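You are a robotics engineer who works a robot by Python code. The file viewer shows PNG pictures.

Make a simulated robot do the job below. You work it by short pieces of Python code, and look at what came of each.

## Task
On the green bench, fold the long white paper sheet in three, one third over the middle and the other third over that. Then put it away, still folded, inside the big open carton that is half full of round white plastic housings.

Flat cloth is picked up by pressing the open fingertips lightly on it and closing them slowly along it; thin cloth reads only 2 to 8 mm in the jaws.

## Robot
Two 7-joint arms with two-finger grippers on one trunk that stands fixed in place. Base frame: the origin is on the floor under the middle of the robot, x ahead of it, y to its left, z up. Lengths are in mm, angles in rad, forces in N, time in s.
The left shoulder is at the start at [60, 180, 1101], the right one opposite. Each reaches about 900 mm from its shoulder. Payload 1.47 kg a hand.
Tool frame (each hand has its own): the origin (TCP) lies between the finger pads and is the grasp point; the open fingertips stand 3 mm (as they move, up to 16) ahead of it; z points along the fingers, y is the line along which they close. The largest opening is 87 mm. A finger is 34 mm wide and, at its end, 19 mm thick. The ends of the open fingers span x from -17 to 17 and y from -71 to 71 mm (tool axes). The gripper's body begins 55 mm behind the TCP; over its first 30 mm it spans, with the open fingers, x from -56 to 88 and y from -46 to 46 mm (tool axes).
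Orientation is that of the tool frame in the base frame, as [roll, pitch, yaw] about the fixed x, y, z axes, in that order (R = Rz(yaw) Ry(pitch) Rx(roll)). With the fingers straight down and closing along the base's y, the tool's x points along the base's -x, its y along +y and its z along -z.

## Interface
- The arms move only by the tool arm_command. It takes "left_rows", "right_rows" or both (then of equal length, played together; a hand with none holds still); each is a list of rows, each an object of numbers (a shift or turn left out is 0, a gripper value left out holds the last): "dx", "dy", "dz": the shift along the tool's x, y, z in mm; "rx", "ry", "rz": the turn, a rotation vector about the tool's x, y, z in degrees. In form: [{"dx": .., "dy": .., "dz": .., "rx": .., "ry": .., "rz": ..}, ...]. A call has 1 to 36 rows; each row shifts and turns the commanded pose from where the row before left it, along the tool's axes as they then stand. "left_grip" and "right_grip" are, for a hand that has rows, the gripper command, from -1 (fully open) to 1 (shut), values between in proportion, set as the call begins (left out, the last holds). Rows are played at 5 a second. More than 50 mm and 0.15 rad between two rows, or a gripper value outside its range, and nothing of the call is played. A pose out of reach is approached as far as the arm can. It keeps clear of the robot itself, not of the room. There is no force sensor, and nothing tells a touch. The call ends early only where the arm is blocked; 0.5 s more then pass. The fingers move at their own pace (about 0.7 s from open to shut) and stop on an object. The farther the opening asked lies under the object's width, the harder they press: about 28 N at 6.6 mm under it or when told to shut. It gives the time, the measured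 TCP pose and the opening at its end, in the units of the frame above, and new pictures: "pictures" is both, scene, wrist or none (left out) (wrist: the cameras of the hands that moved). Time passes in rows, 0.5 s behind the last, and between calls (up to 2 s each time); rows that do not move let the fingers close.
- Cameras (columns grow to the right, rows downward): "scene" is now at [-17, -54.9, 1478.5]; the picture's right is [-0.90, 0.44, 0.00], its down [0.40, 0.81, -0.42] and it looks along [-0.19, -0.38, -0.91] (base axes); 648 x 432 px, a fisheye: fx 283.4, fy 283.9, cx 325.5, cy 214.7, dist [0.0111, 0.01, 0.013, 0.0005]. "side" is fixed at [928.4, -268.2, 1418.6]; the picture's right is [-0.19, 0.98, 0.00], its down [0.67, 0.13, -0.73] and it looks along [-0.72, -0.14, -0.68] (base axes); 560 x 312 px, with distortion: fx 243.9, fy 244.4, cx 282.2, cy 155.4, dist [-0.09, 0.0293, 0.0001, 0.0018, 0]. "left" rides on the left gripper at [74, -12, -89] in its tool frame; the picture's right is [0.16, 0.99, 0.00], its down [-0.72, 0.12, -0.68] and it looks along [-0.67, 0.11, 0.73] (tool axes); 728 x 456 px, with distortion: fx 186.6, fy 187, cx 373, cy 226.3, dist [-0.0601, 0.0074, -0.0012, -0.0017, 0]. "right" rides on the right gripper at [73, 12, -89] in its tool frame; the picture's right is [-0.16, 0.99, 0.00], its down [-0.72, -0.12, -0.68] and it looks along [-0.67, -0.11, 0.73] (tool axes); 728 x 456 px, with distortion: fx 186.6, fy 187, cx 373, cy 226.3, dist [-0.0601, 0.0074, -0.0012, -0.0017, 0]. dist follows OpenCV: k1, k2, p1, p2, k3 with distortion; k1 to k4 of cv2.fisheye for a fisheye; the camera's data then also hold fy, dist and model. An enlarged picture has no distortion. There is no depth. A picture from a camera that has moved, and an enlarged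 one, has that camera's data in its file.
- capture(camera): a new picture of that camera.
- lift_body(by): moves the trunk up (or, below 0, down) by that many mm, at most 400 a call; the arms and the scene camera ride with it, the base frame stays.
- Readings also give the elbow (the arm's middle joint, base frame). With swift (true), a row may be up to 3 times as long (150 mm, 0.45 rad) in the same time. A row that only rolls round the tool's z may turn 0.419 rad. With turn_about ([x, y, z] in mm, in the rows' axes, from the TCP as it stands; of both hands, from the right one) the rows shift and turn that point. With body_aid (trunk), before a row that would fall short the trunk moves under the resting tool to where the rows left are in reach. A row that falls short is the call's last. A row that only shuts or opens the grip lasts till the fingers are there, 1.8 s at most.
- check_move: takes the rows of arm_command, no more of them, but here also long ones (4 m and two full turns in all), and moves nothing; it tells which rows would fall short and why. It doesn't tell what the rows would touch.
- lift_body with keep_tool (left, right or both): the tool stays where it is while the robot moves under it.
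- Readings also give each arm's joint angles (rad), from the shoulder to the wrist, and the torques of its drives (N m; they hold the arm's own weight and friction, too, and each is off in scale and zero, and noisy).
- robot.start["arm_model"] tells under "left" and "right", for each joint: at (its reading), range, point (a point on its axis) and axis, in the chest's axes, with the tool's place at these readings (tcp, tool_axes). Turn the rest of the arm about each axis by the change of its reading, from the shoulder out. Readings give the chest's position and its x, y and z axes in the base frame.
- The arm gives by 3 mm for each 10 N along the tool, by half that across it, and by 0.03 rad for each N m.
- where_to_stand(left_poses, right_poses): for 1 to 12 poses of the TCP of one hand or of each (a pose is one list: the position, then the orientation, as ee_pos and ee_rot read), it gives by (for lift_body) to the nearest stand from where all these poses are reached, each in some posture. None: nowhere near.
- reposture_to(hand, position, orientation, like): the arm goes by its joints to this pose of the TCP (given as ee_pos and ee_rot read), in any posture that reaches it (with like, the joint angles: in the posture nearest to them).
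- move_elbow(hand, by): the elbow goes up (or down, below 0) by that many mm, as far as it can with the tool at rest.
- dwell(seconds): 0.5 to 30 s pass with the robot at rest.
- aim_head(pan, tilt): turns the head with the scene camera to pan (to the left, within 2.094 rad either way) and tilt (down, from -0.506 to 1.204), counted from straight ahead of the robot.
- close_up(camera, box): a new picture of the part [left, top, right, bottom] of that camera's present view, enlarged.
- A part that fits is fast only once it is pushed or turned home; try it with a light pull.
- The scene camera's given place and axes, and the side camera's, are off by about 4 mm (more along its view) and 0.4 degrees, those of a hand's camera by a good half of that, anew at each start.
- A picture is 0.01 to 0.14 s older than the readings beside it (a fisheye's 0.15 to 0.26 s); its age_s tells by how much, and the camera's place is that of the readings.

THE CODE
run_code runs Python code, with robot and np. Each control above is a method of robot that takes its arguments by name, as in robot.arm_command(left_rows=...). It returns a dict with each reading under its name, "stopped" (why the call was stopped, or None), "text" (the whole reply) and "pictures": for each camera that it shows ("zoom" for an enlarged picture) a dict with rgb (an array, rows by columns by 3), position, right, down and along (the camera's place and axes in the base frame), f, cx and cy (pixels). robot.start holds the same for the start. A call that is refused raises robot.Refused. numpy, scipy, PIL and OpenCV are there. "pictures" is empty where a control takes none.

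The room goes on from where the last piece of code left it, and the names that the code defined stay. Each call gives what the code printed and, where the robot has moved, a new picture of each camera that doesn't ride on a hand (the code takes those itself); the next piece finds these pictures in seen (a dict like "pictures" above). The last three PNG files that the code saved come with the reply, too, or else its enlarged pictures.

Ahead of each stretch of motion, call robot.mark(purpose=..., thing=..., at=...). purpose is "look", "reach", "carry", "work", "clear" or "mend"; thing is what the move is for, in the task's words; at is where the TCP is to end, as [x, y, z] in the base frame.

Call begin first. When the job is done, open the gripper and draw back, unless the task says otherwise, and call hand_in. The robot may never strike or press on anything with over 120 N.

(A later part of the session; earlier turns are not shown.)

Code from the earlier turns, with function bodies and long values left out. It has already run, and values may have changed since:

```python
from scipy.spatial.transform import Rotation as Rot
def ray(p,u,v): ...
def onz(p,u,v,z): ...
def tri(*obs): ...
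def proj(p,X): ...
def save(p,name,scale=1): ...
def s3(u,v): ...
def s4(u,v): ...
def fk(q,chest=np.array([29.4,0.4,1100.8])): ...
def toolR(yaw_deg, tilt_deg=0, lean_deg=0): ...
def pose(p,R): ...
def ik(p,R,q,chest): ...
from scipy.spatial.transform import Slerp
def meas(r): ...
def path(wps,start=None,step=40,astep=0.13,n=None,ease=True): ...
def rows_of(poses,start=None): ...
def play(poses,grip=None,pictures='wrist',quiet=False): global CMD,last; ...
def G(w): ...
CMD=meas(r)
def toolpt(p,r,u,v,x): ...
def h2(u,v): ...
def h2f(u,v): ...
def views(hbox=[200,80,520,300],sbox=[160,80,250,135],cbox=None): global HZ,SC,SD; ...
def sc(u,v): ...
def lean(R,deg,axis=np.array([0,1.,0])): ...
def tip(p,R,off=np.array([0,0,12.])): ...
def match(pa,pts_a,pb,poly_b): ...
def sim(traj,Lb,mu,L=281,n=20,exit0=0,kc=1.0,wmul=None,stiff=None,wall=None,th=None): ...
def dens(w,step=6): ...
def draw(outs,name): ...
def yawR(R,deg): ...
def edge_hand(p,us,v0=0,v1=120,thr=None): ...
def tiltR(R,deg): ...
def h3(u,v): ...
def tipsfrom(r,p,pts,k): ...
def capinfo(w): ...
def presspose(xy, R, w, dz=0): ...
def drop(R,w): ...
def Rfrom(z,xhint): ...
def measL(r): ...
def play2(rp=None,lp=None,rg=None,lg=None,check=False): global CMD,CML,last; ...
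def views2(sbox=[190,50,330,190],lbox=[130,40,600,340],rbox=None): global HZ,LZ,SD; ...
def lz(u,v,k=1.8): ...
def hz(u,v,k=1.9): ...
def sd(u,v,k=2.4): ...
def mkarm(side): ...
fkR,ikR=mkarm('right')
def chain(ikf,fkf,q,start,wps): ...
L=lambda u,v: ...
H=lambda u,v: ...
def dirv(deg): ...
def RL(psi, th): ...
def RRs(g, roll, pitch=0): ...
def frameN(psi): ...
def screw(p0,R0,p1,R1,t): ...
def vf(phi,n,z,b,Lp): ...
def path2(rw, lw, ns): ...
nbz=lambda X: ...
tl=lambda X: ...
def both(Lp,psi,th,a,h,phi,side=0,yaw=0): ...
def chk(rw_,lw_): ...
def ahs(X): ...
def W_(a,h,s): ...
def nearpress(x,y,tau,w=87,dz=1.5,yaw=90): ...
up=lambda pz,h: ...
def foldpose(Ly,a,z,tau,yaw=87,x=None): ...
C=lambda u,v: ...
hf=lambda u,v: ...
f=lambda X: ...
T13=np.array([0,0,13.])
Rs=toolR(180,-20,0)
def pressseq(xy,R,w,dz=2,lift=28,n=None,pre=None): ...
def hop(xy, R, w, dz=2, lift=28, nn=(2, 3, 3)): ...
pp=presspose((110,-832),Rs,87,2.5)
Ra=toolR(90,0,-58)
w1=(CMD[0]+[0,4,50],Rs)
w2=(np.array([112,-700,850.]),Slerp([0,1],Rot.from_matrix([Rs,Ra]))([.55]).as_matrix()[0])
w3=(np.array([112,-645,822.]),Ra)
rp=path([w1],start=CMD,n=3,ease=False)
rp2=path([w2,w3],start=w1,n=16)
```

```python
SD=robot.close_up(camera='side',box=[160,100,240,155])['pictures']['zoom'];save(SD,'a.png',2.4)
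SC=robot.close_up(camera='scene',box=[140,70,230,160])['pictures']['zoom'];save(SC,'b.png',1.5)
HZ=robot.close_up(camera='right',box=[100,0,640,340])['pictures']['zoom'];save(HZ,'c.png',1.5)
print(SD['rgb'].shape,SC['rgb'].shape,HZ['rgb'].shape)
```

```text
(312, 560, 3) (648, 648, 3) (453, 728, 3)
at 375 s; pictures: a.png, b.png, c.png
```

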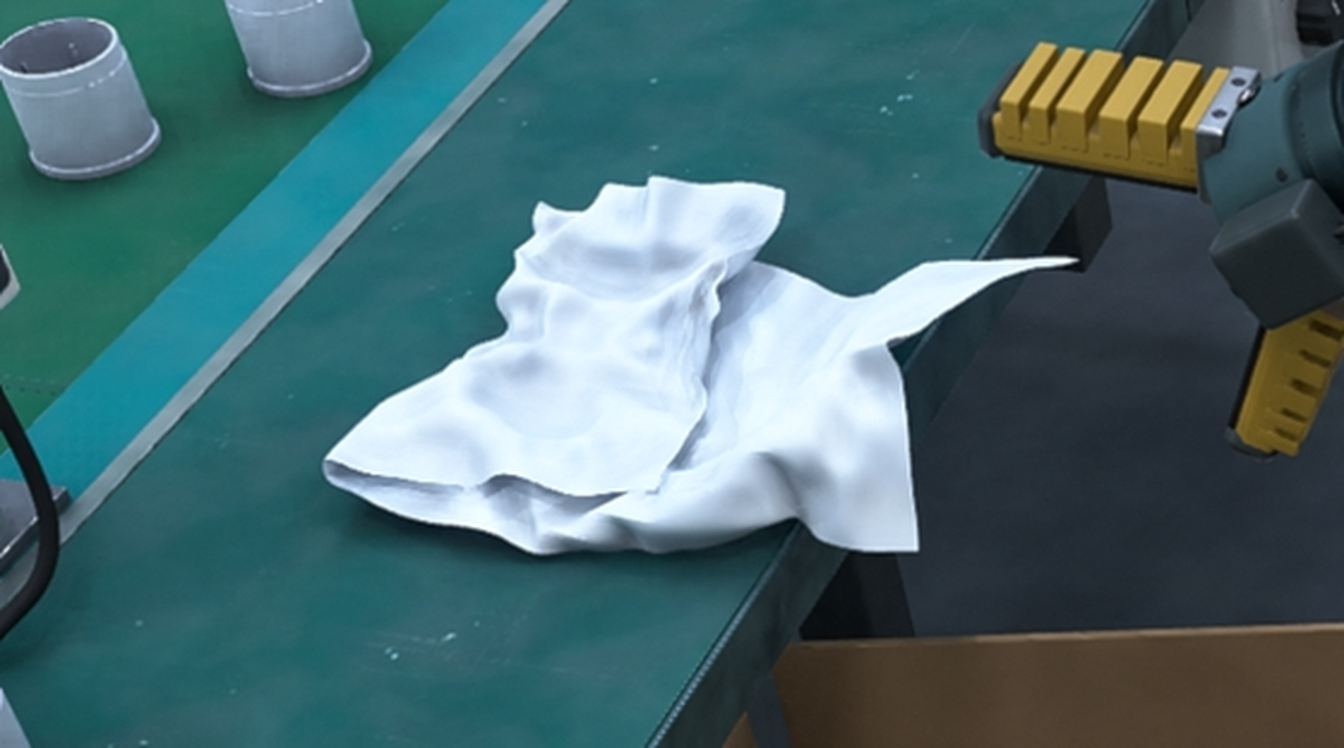

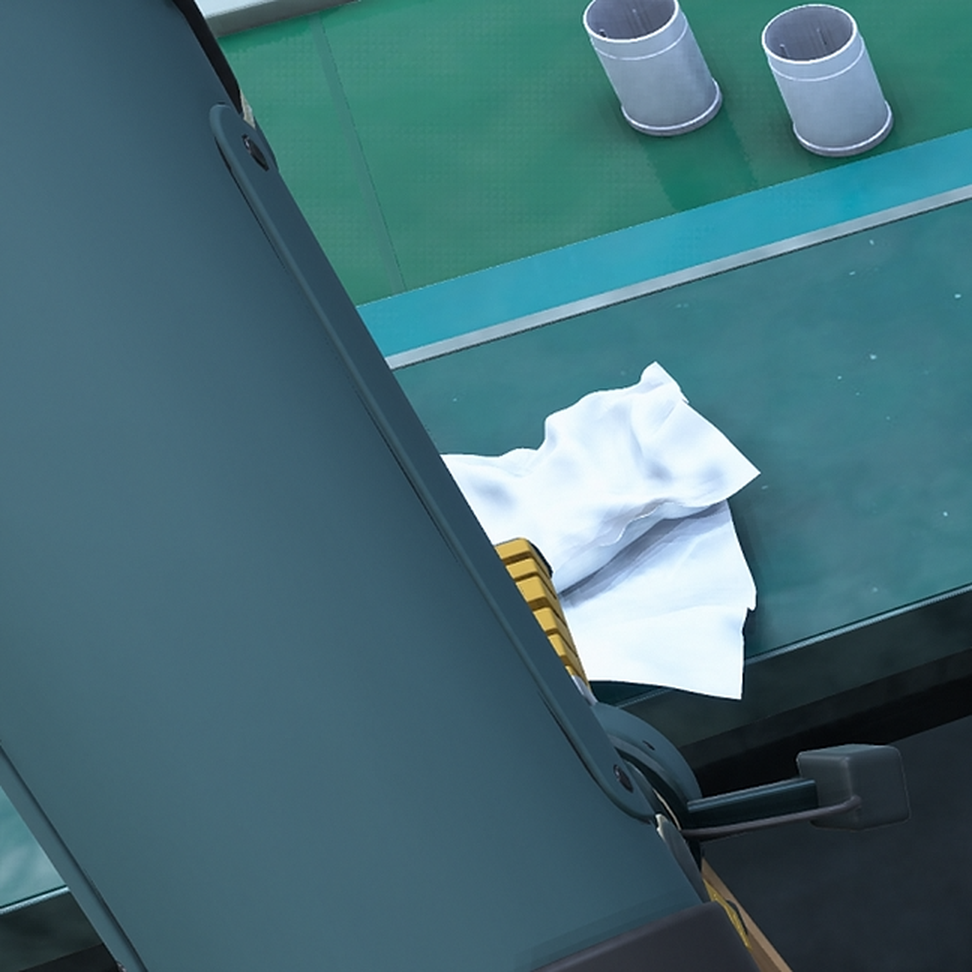

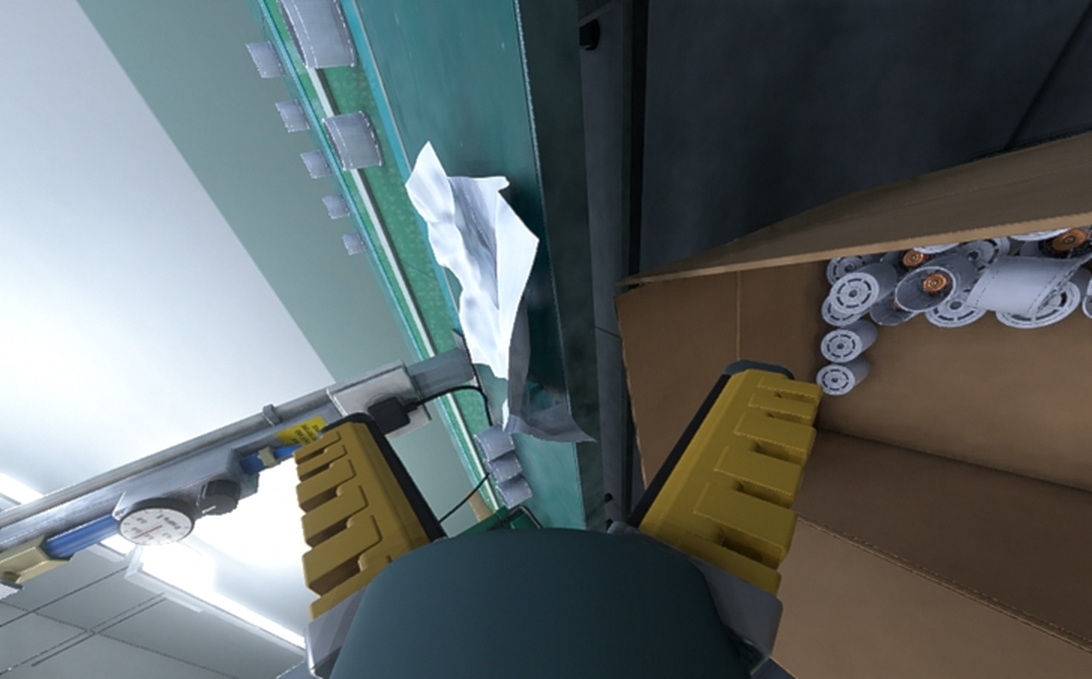

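```python
C=lambda u,v:(SC,u/1.5,v/1.5)
print('A1',tri(sd(918,550),H(596,440)))
print('A2',tri(sd(1078,262),H(538,240),C(741,699)))
print('ridge end',tri(sd(888,345),H(508,378)))
print('NB',tri(sd(784,190),H(429,142),C(760,473)))
print('back crease',tri(sd(540,203),C(656,363)))
print('back kink',tri(sd(855,297),H(500,192),C(745,605)))
print('front crease z755..770',onz(*sd(323,463),755),onz(*sd(323,463),770))
HZ2=robot.close_up(camera='right',box=[260,50,440,250])['pictures']['zoom'];save(HZ2,'c.png',1.5)
LZ=robot.close_up(camera='left',box=[130,40,600,340])['pictures']['zoom'];save(LZ,'b.png',1.5)
print(HZ2['rgb'].shape)
```

```text
A1 (array([ 186.3, -697.8,  761. ]), [2.1, 2.1])
A2 (array([  62.7, -686.4,  793.7]), [5.5, 2.4, 7.2])
ridge end (array([ 131. , -722.8,  800.6]), [2.9, 2.9])
NB (array([  25.9, -812. ,  783.1]), [4.8, 2.9, 7.4])
back crease (array([  49.8, -893.6,  785.1]), [6.1, 6.1])
back kink (array([  53.1, -776.9,  759.8]), [3.8, 1.5, 4.0])
front crease z755..770 [ 175.85119852 -912.55574463  755.        ] [ 192.8617953  -897.99074136  770.        ]
(453, 728, 3)
at 375 s; pictures: c.png, b.png
```

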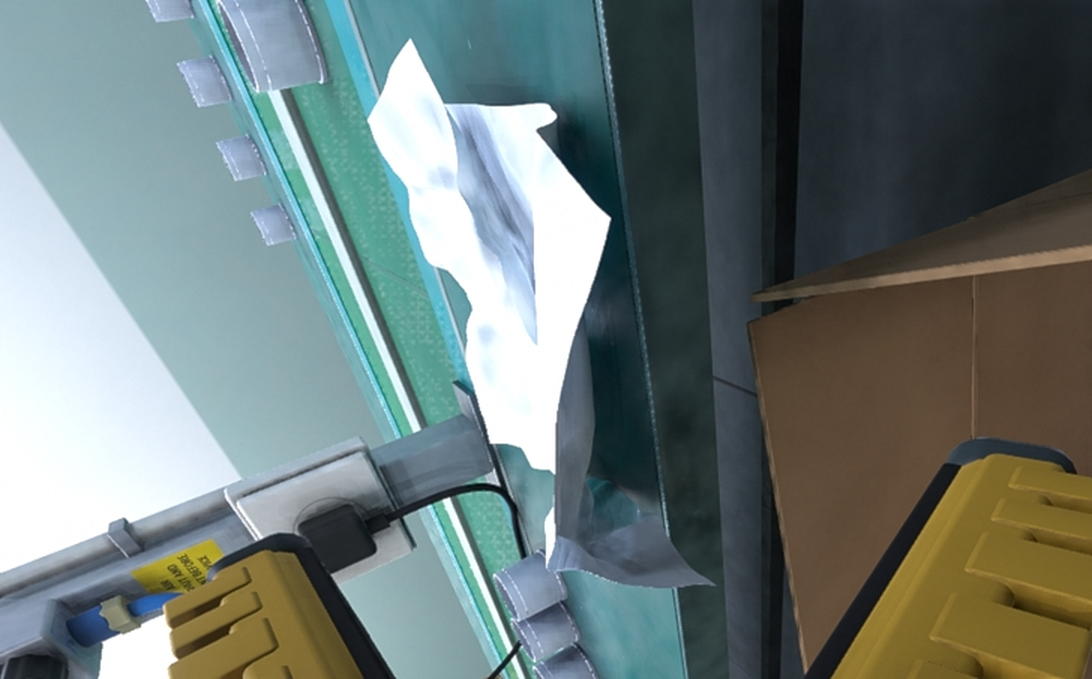

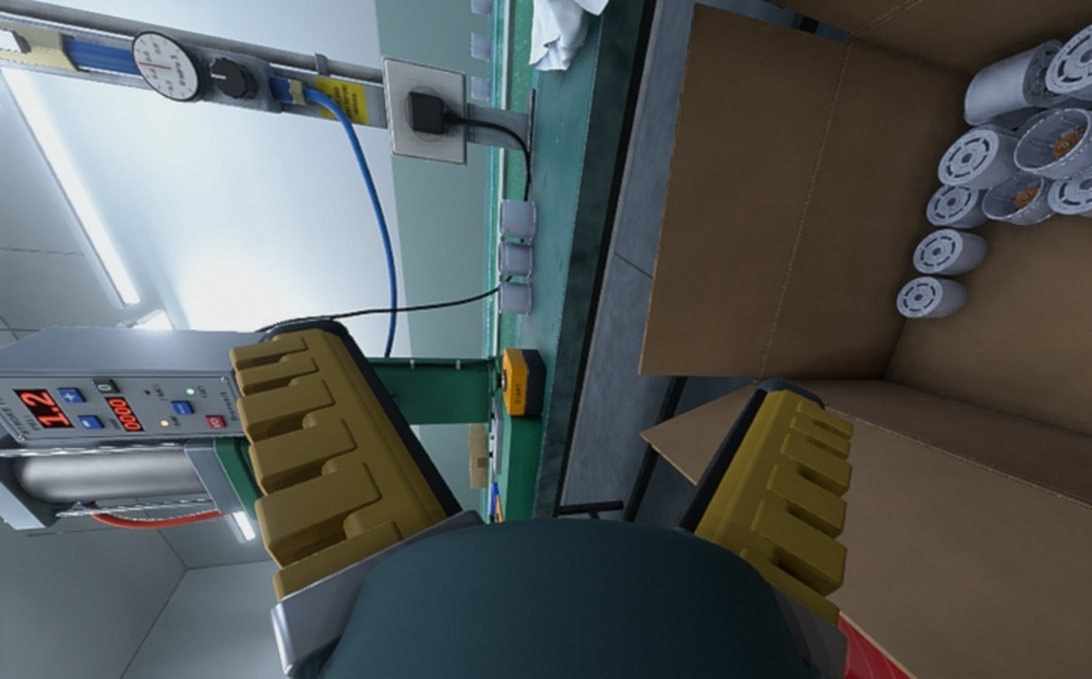

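```python
Rg=toolR(90,0,-56)
pg=tip([125,-743,785],Rg,T13)
print(pg[0])
robot.mark(purpose='reach',thing='free end of the paper sheet',at=[float(v) for v in pg[0]])
rp=path([pg],n=5)
if play2(rp,check=True):
    r=play2(rp,rg=G(70))
    views2([160,100,240,155],[130,0,600,300],[200,20,560,280])
```

```text
[ 125.         -732.22251156  792.26950775]
every row is in reach
right t 376.3 [ 122.7 -733.3  790.6] err [-2.3 -1.1 -1.7] [0.3 0.2 0. ] w 70.7 q [1.435, 0.476, 0.023, 2.11, 0.218, -0.777, -1.702] elbow [88.6, -470.7, 1222.2]
left t 376.3 [ 330.5 -470.4  828.1] err [ 0.5 -0.4 -1.9] [-0.1  0.1  0.2] w 86.7 q [-0.391, 1.59, 0.733, 1.492, -1.107, -0.302, 1.311] elbow [386.4, 14.6, 1021.4]
at 376 s; pictures: scene, side, a.png, b.png, c.png
```

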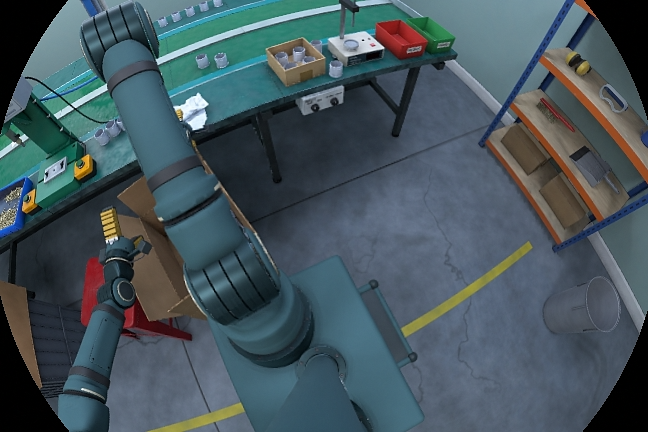

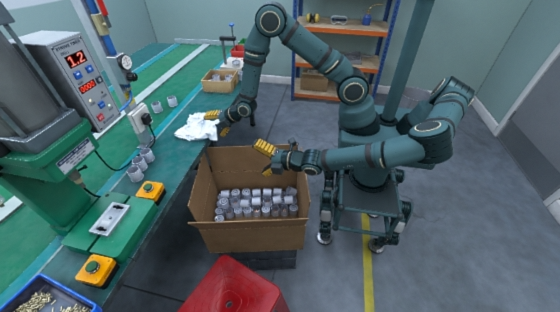

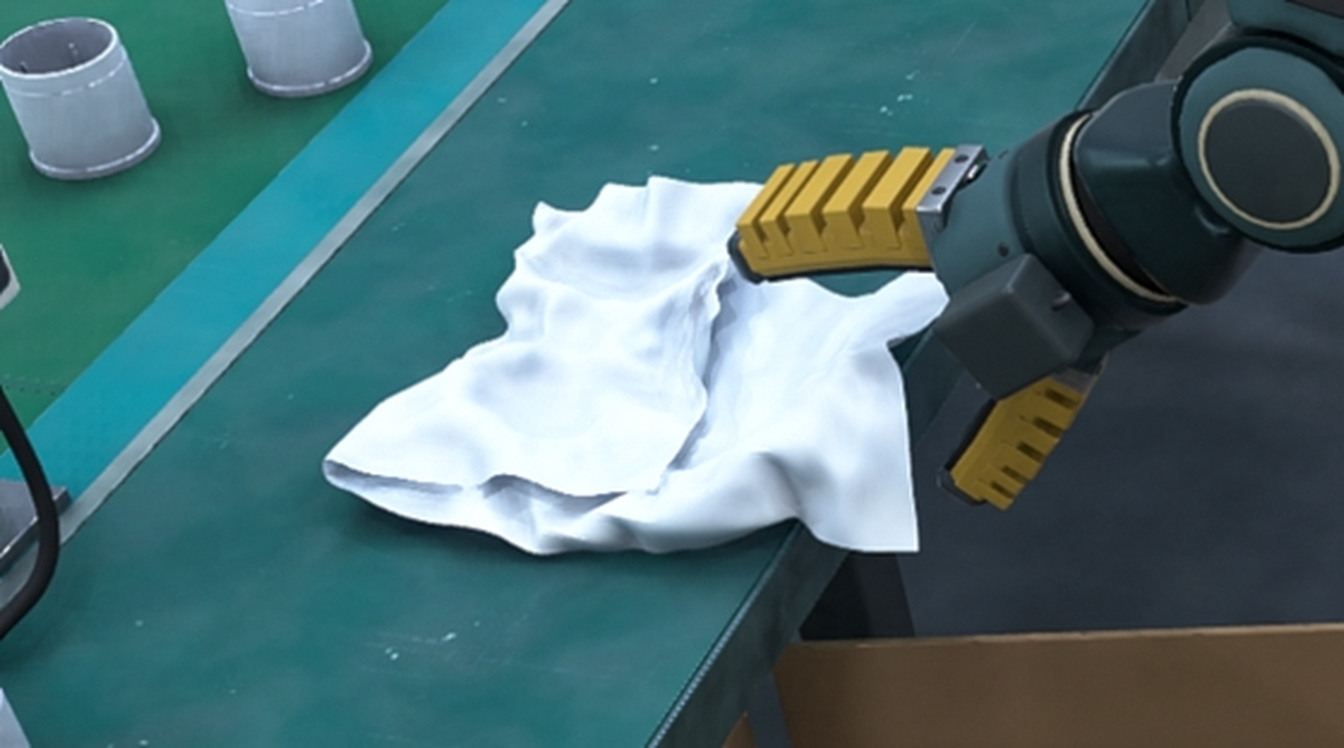

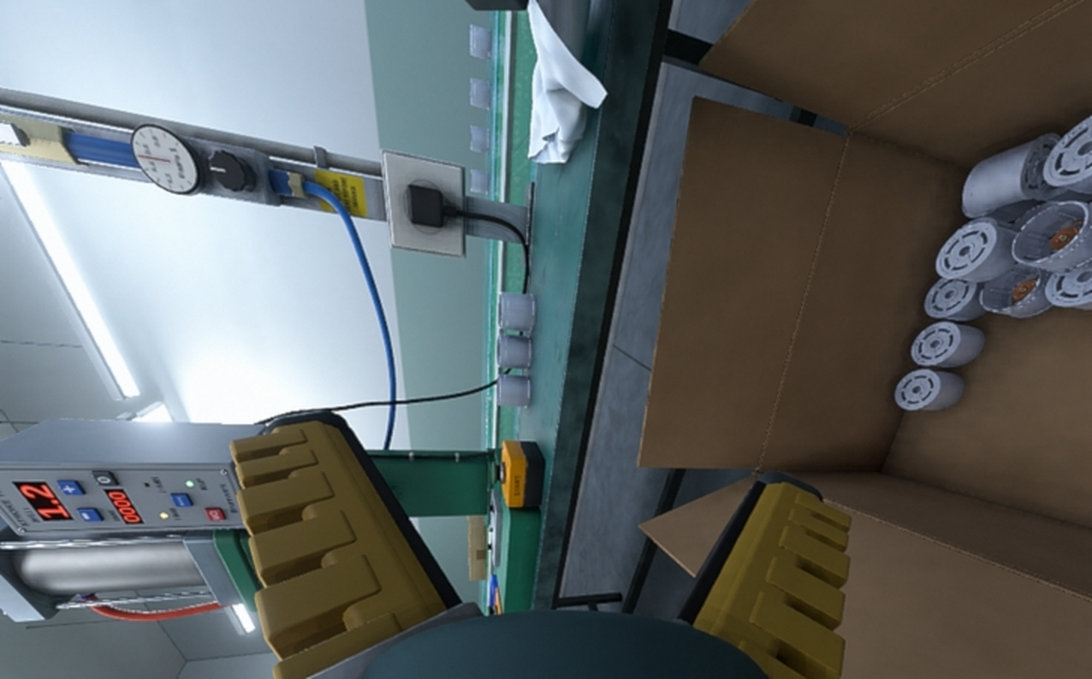

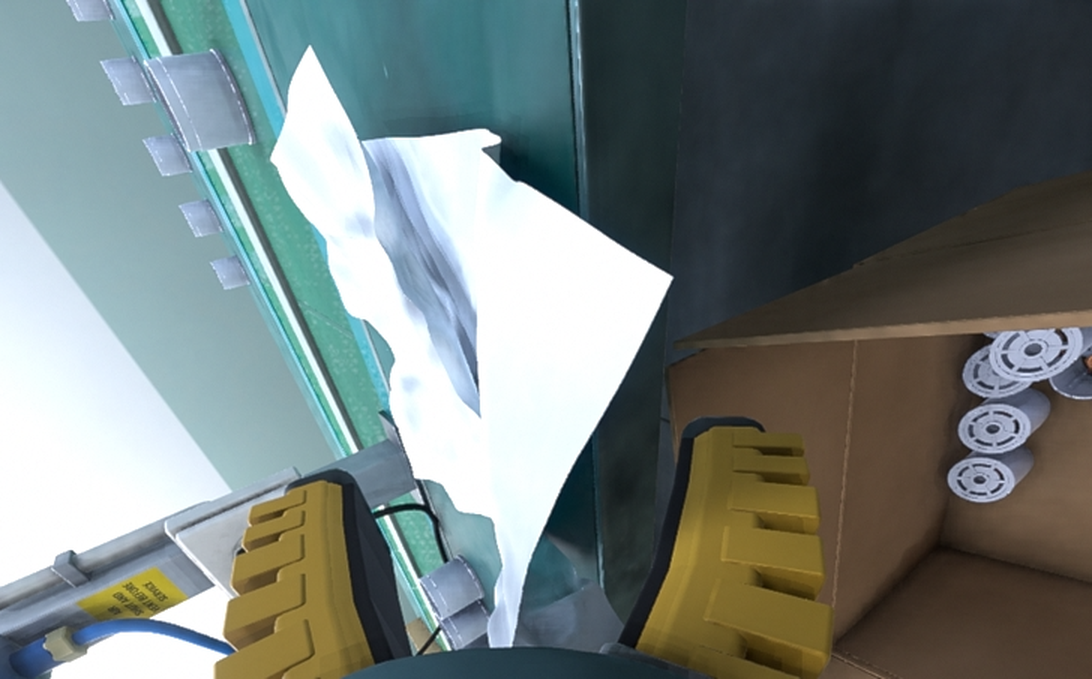

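```python
p,R=meas(last)
X,e=tri(sd(888,345),H(503,645));print(X,e,R.T@(X-p))
X,e=tri(sd(1078,262),H(672,277));print('A2',X,e,R.T@(X-p))
X,e=tri(sd(784,190),H(310,45));print('NB',X,e,R.T@(X-p))
X,e=tri(sd(855,297),H(497,140));print('kink',X,e)
X,e=tri(sd(540,203),H(272,158));print('backcrease',X,e)
print(proj(SD,[p+R@T13])*2.4, proj(HZ,[p+R@T13])*1.5)
```

```text
[ 144.9 -715.3  810.9] [2.7, 2.7] [-22.14966401  -6.70041093 -26.33299978]
A2 [  63.2 -684.4  791.9] [2.7, 2.7] [ 59.47464117  26.63151125 -41.06920582]
NB [  27.6 -807.4  782.7] [1.4, 1.4] [ 95.11977082 -34.93434347  65.79552299]
kink [  50.3 -776.6  755. ] [0.5, 0.5]
backcrease [  43.7 -894.1  780.9] [4.8, 4.8]
[[843.46138459 358.29137143]] [[525.00965653 483.6658227 ]]
at 376 s; pictures: none, as the robot has not moved
```

```python
H2=lambda u,v:(HZ2,u/1.5,v/1.5)
print('apex',tri(sd(888,345),H2(550,565)),tri(sd(888,345),H2(556,535)),tri(H(505,645),H2(553,560)))
print('A2',tri(H(672,277),H2(610,218)))
print('A1',tri(sd(918,550),H2(714,584)))
def match_curves(pa,ca,pb,cb):
    cb=np.array(cb,float);t=np.linspace(0,len(cb)-1,300);cbd=np.stack([np.interp(t,np.arange(len(cb)),cb[:,i]) for i in (0,1)],1)
    out=[]
    for a in ca:
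        best=min((tri(pa(*a),pb(*b)) for b in cbd),key=lambda x:x[1][0]);out.append(best)
    return out
for X,e in match_curves(H,[(672,277),(635,350),(600,420),(570,475),(548,520),(530,565),(520,600),(512,640)],H2,[(610,218),(596,262),(580,300),(568,345),(560,390),(556,440),(555,480),(556,535),(550,565)]):
    print(X,e,(R.T@(X-p)).round(0))
```

```text
apex (array([ 153. , -710. ,  816.4]), [1.6, 1.6]) (array([ 146.1, -713.8,  810.7]), [1.3, 1.3]) (array([ 169.7, -734.4,  807.9]), [1.0, 1.0])
A2 (array([  62.9, -689.4,  790. ]), [1.1, 1.1])
A1 (array([ 186.6, -697.7,  761.3]), [2.3, 2.3])
[  63.5 -688.   791.9] [0.0, 0.0] [ 59.  25. -38.]
[  70.  -689.3  795.8] [0.0, 0.0] [ 53.  21. -39.]
[  76.7 -689.7  801. ] [0.0, 0.0] [ 46.  16. -42.]
[  85.1 -693.4  803.7] [0.0, 0.0] [ 38.  12. -40.]
[  94.4 -697.4  805.8] [0.0, 0.0] [ 28.   8. -38.]
[ 108.4 -703.8  807.3] [0.0, 0.0] [ 14.   3. -34.]
[ 122.1 -708.9  808.7] [0.0, 0.0] [  1.  -1. -30.]
[ 144.4 -716.9  810.3] [0.0, 0.0] [-22.  -7. -25.]
at 376 s; pictures: none, as the robot has not moved
```

```python
pg2=(CMD[0]-Rg[:,2]*14+[1,0,0],Rg)
robot.mark(purpose='reach',thing='free end of the paper sheet',at=[float(v) for v in pg2[0]])
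r=play2([pg2]*5,rg=1)
views2([160,100,240,155],[130,0,600,300],[200,20,560,280])
```

```text
right t 377.4 [ 123.9 -720.3  799.8] err [-2.1  0.3 -0.3] [ 0.3  0.2 -0.1] w 0.2 q [1.424, 0.442, 0.019, 2.159, 0.227, -0.791, -1.702] elbow [89.0, -464.6, 1234.5]
left t 377.4 [ 330.5 -470.4  828.1] err [ 0.5 -0.4 -1.9] [-0.1  0.1  0.2] w 86.7 q [-0.391, 1.59, 0.733, 1.492, -1.107, -0.302, 1.311] elbow [387.6, 18.9, 1019.0]
at 379 s; pictures: scene, side, a.png, b.png, c.png
```

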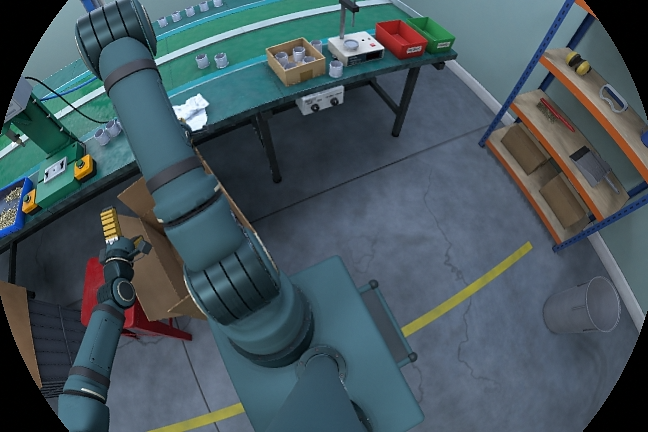

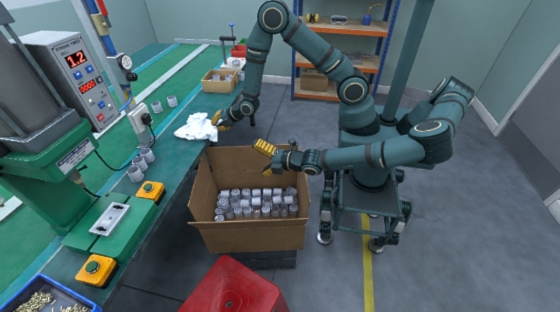

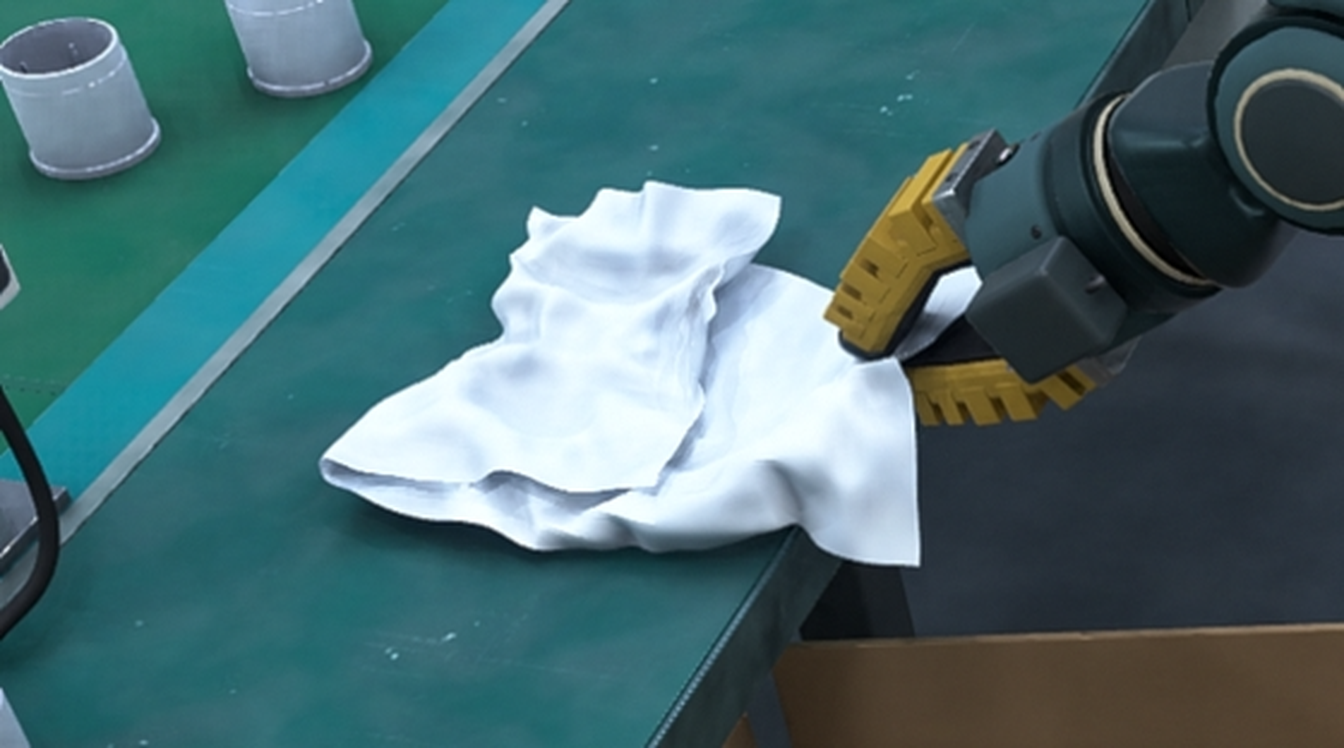

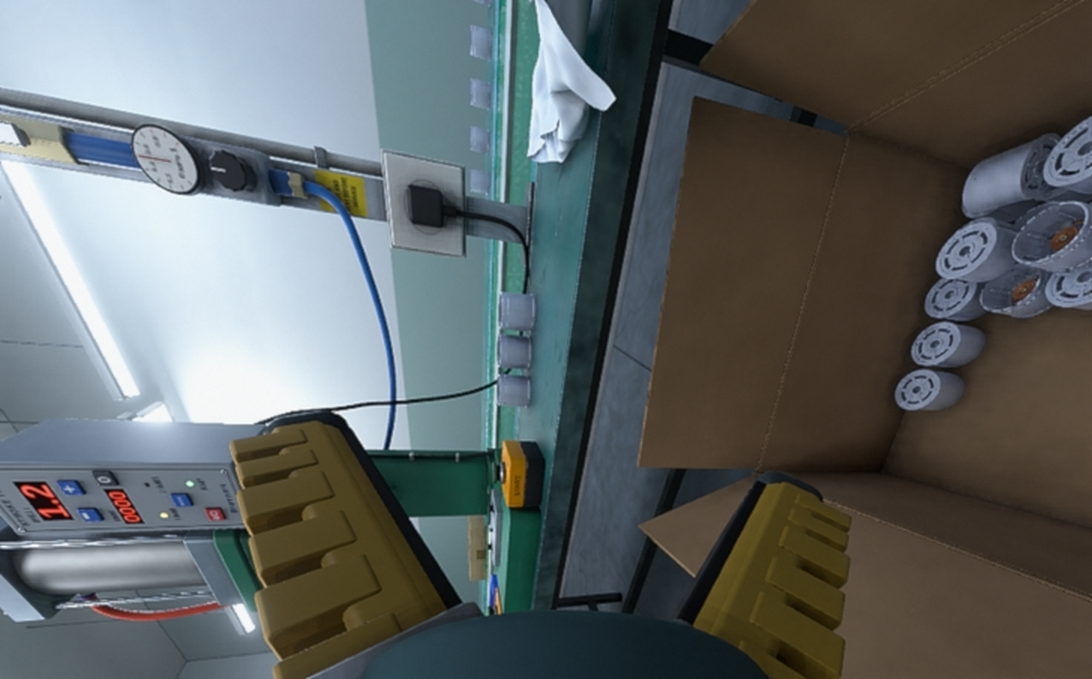

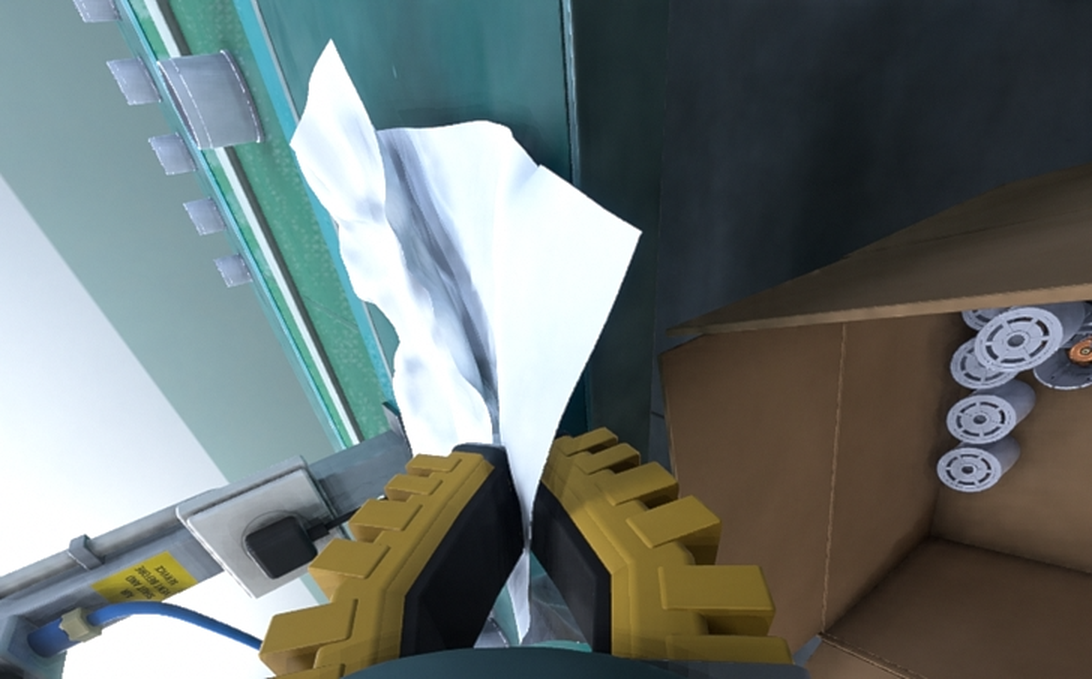

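```python
wps=[tip([125,-745,830],toolR(90,0,-42),T13),tip([122,-772,890],toolR(90,0,-20),T13),tip([120,-790,945],toolR(85,0,0),T13)]
robot.mark(purpose='work',thing='paper sheet, second fold',at=[float(v) for v in wps[-1][0]])
rp=path(wps,n=13)
if play2(rp,check=True):
    r=play2(rp)
    views2([150,60,260,160],[200,0,480,260],[200,20,560,280])
```

```text
every row is in reach
right t 382.2 [ 118.1 -791.2  960.2] err [-1.9 -1.2  2.2] [0.2 0.3 0.4] w 0.2 q [0.939, 0.578, -0.941, 1.119, 0.517, 1.306, -1.679] elbow [163.9, -462.0, 1209.9]
left t 382.2 [ 330.4 -470.4  828.2] err [ 0.4 -0.4 -1.8] [-0.1  0.1  0.2] w 86.7 q [-0.391, 1.592, 0.733, 1.492, -1.107, -0.302, 1.311] elbow [386.5, 15.6, 1024.3]
at 384 s; pictures: scene, side, a.png, b.png, c.png
```

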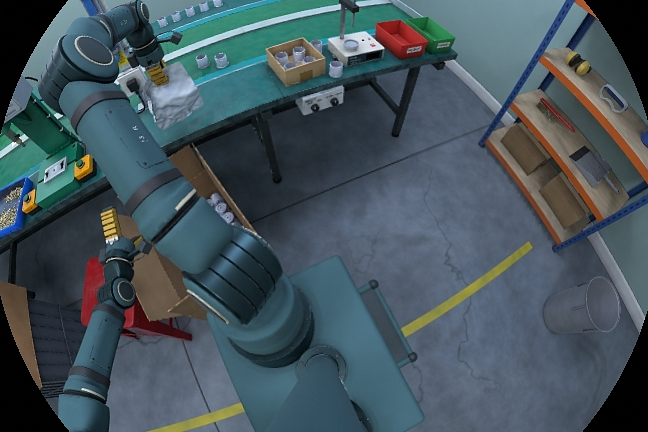

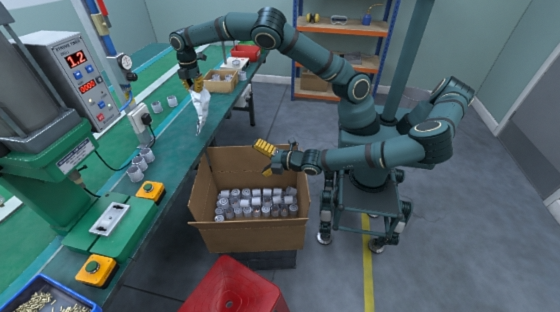

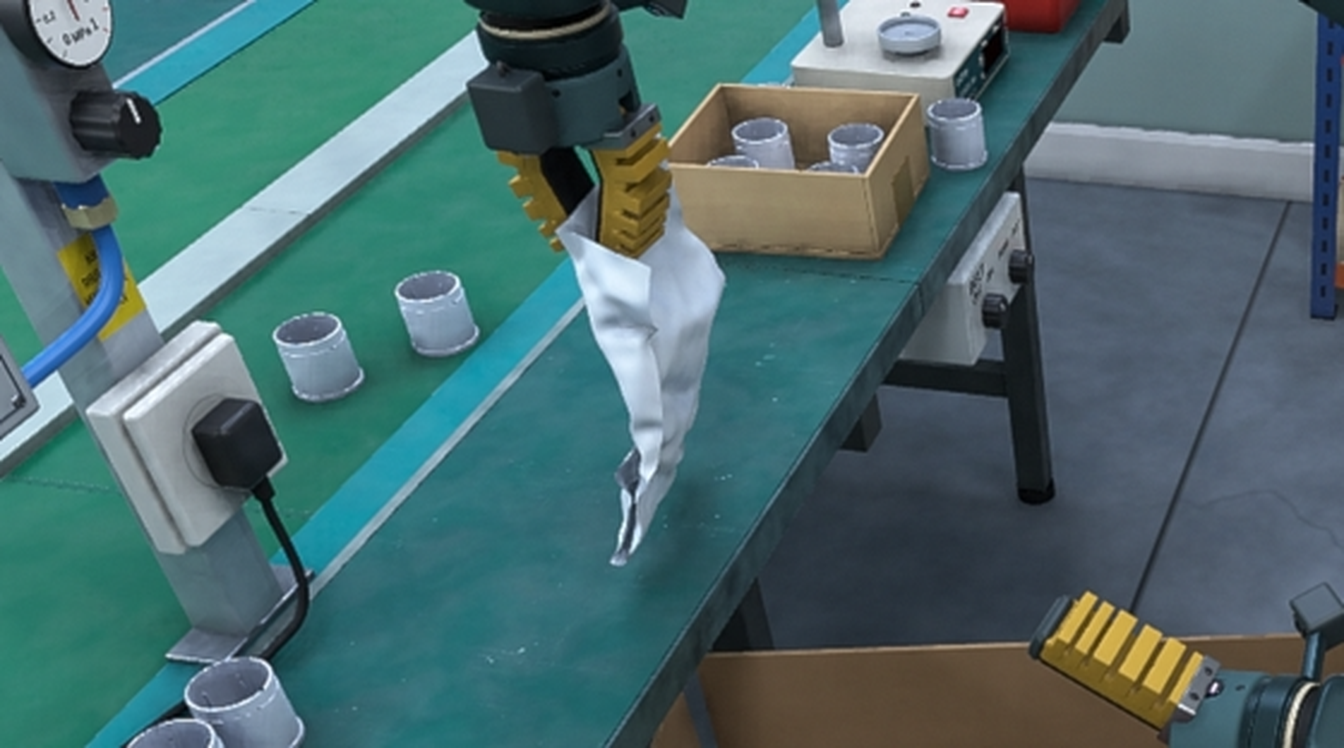

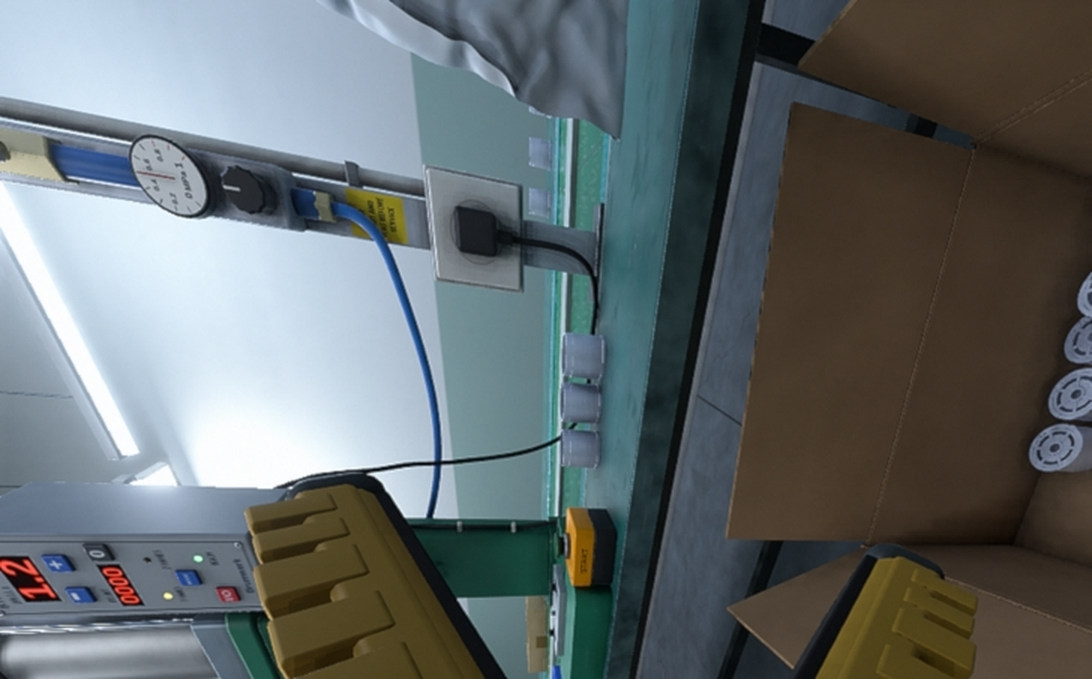

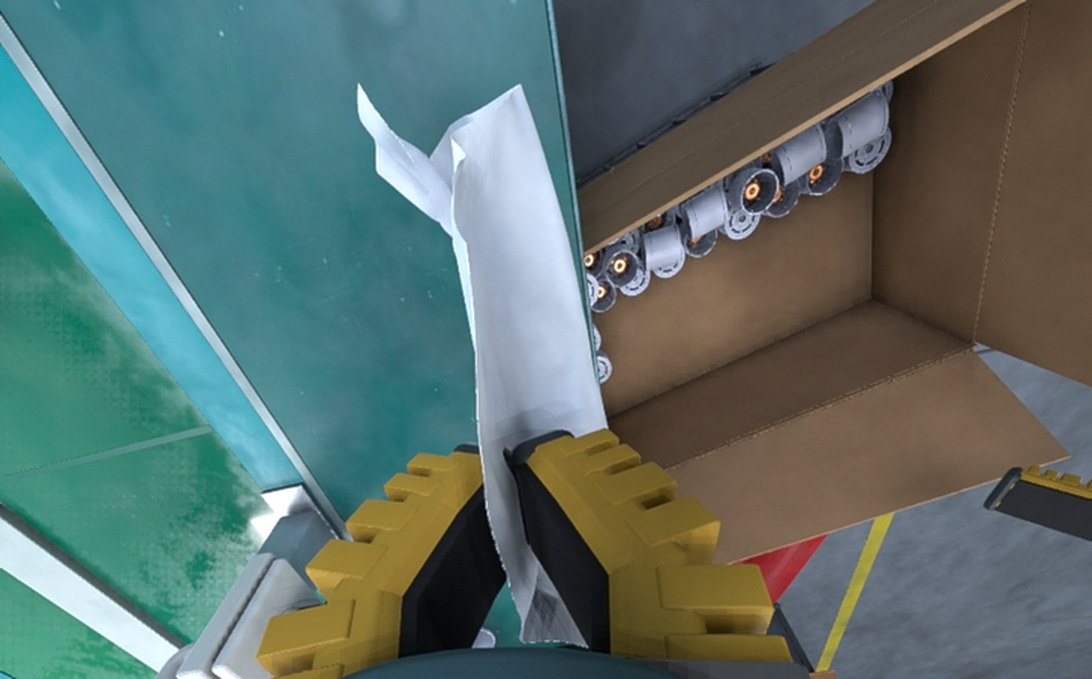

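```python
SC=robot.close_up(camera='scene',box=[125,45,225,145])['pictures']['zoom'];save(SC,'b.png',1.5)
print('front foot',tri(sd(618,563),L(617,137)))
LZ2=robot.close_up(camera='left',box=[200,0,400,130])['pictures']['zoom'];save(LZ2,'c.png',1.5)
wps=[tip([118,-782,945],toolR(40,0,0),T13),tip([115,-775,945],toolR(-25,0,0),T13),tip([110,-770,945],toolR(-90,0,0),T13)]
rp=path(wps,n=26)
play2(rp,check=True)
q=np.array(last['right_joint angles'])
for P_,R_ in rp[::4]+[rp[-1]]:
    q,e=ikR(P_,R_,q);print(q.round(2),round(e,1))
print(last["right joints allow a turn about the tool's z of"])
```

```text
front foot (array([ 191.2, -788.1,  782.9]), [2.6, 2.6])
every row is in reach
[ 0.93  0.58 -0.95  1.13  0.53  1.29 -1.62] 0.0
[ 0.87  0.59 -1.05  1.17  0.59  1.3  -1.17] 0.0
[ 0.82  0.62 -1.15  1.19  0.66  1.32 -0.72] 0.0
[ 0.79  0.65 -1.25  1.21  0.73  1.34 -0.28] 0.0
[ 0.76  0.69 -1.34  1.23  0.8   1.36  0.17] 0.0
[ 0.74  0.73 -1.42  1.24  0.87  1.4   0.62] 0.0
[ 0.72  0.77 -1.5   1.25  0.94  1.43  1.07] 0.0
[ 0.72  0.78 -1.5   1.25  0.95  1.43  1.12] 0.0
[4.887, -1.396]
at 388 s; pictures: scene, side, b.png, c.png
```

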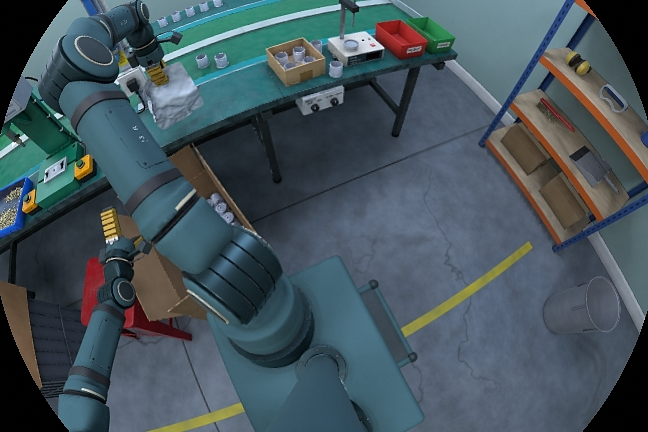

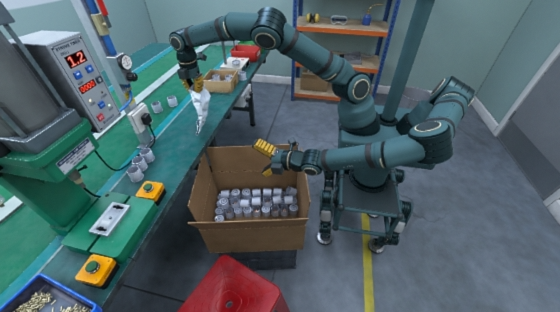

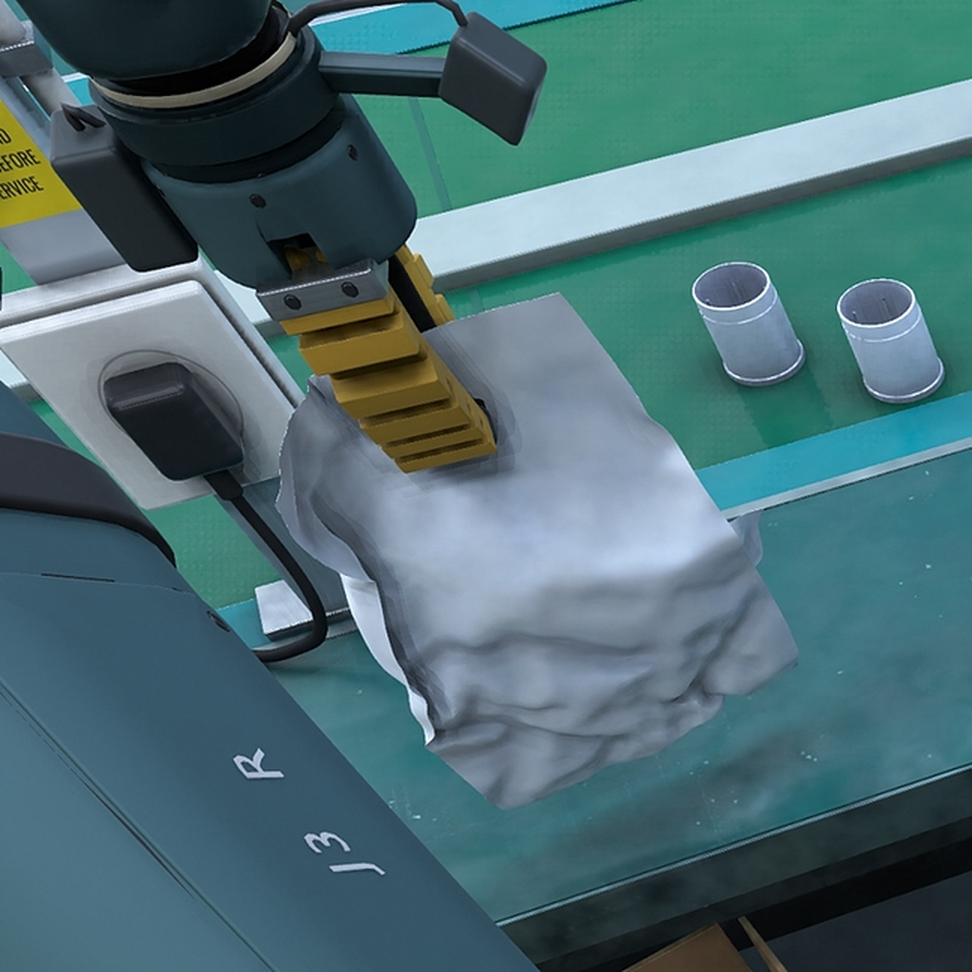

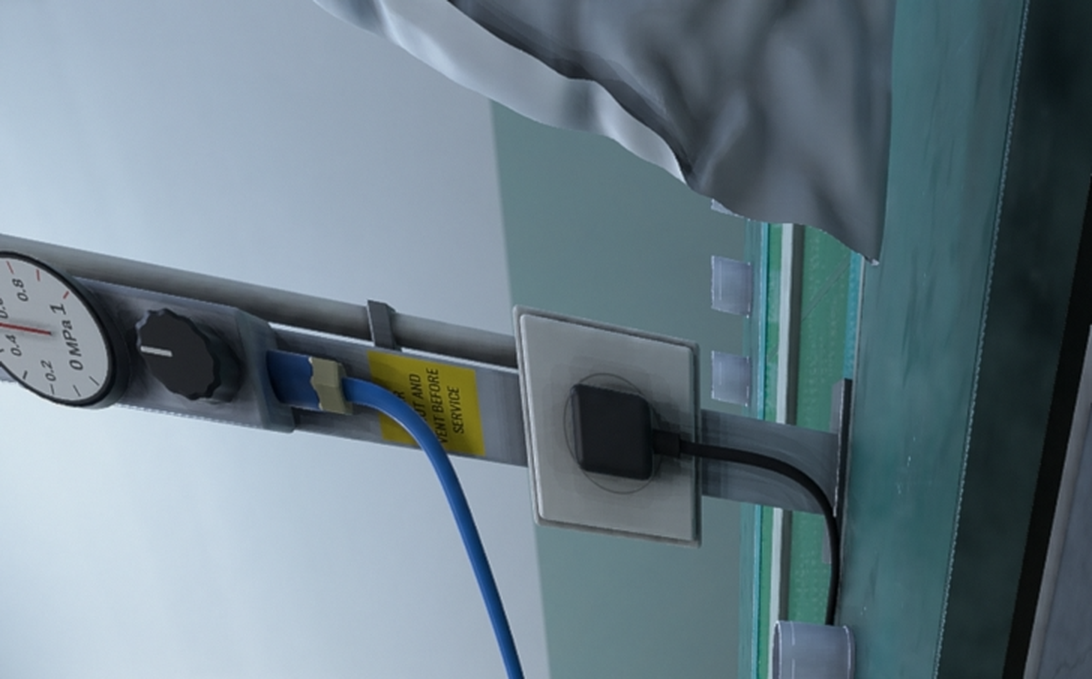

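```python
wps=[tip([116,-789,945],toolR(40,0,0),T13),tip([110,-787,942],toolR(-25,0,0),T13),tip([105,-786,924],toolR(-90,0,0),T13)]
robot.mark(purpose='work',thing='paper sheet, second fold',at=[float(v) for v in wps[-1][0]])
rp=path(wps,n=23)
print(max(np.linalg.norm([r_['rx'],r_['ry'],r_['rz']]) for r_ in rows_of(rp)))
if play2(rp,check=True):
    r=play2(rp)
    views2([150,60,260,160],[200,0,480,260],[200,20,560,280])
    SC=robot.close_up(camera='scene',box=[125,45,225,145])['pictures']['zoom'];save(SC,'b.png',1.5)
```

```text
7.954545558719605
every row is in reach
right t 392.7 [ 102.  -787.5  937. ] err [-3.  -1.5 -0. ] [ 0.5  0.1 -0.1] w 0.2 q [0.817, 0.815, -1.442, 1.176, 0.967, 1.438, 1.134] elbow [216.5, -473.4, 1155.4]
left t 392.7 [ 330.6 -470.4  828.1] err [ 0.6 -0.4 -1.9] [-0.1  0.1  0.2] w 86.7 q [-0.389, 1.592, 0.735, 1.492, -1.107, -0.3, 1.311] elbow [386.5, 15.6, 1024.3]
at 395 s; pictures: scene, side, a.png, c.png, b.png
```

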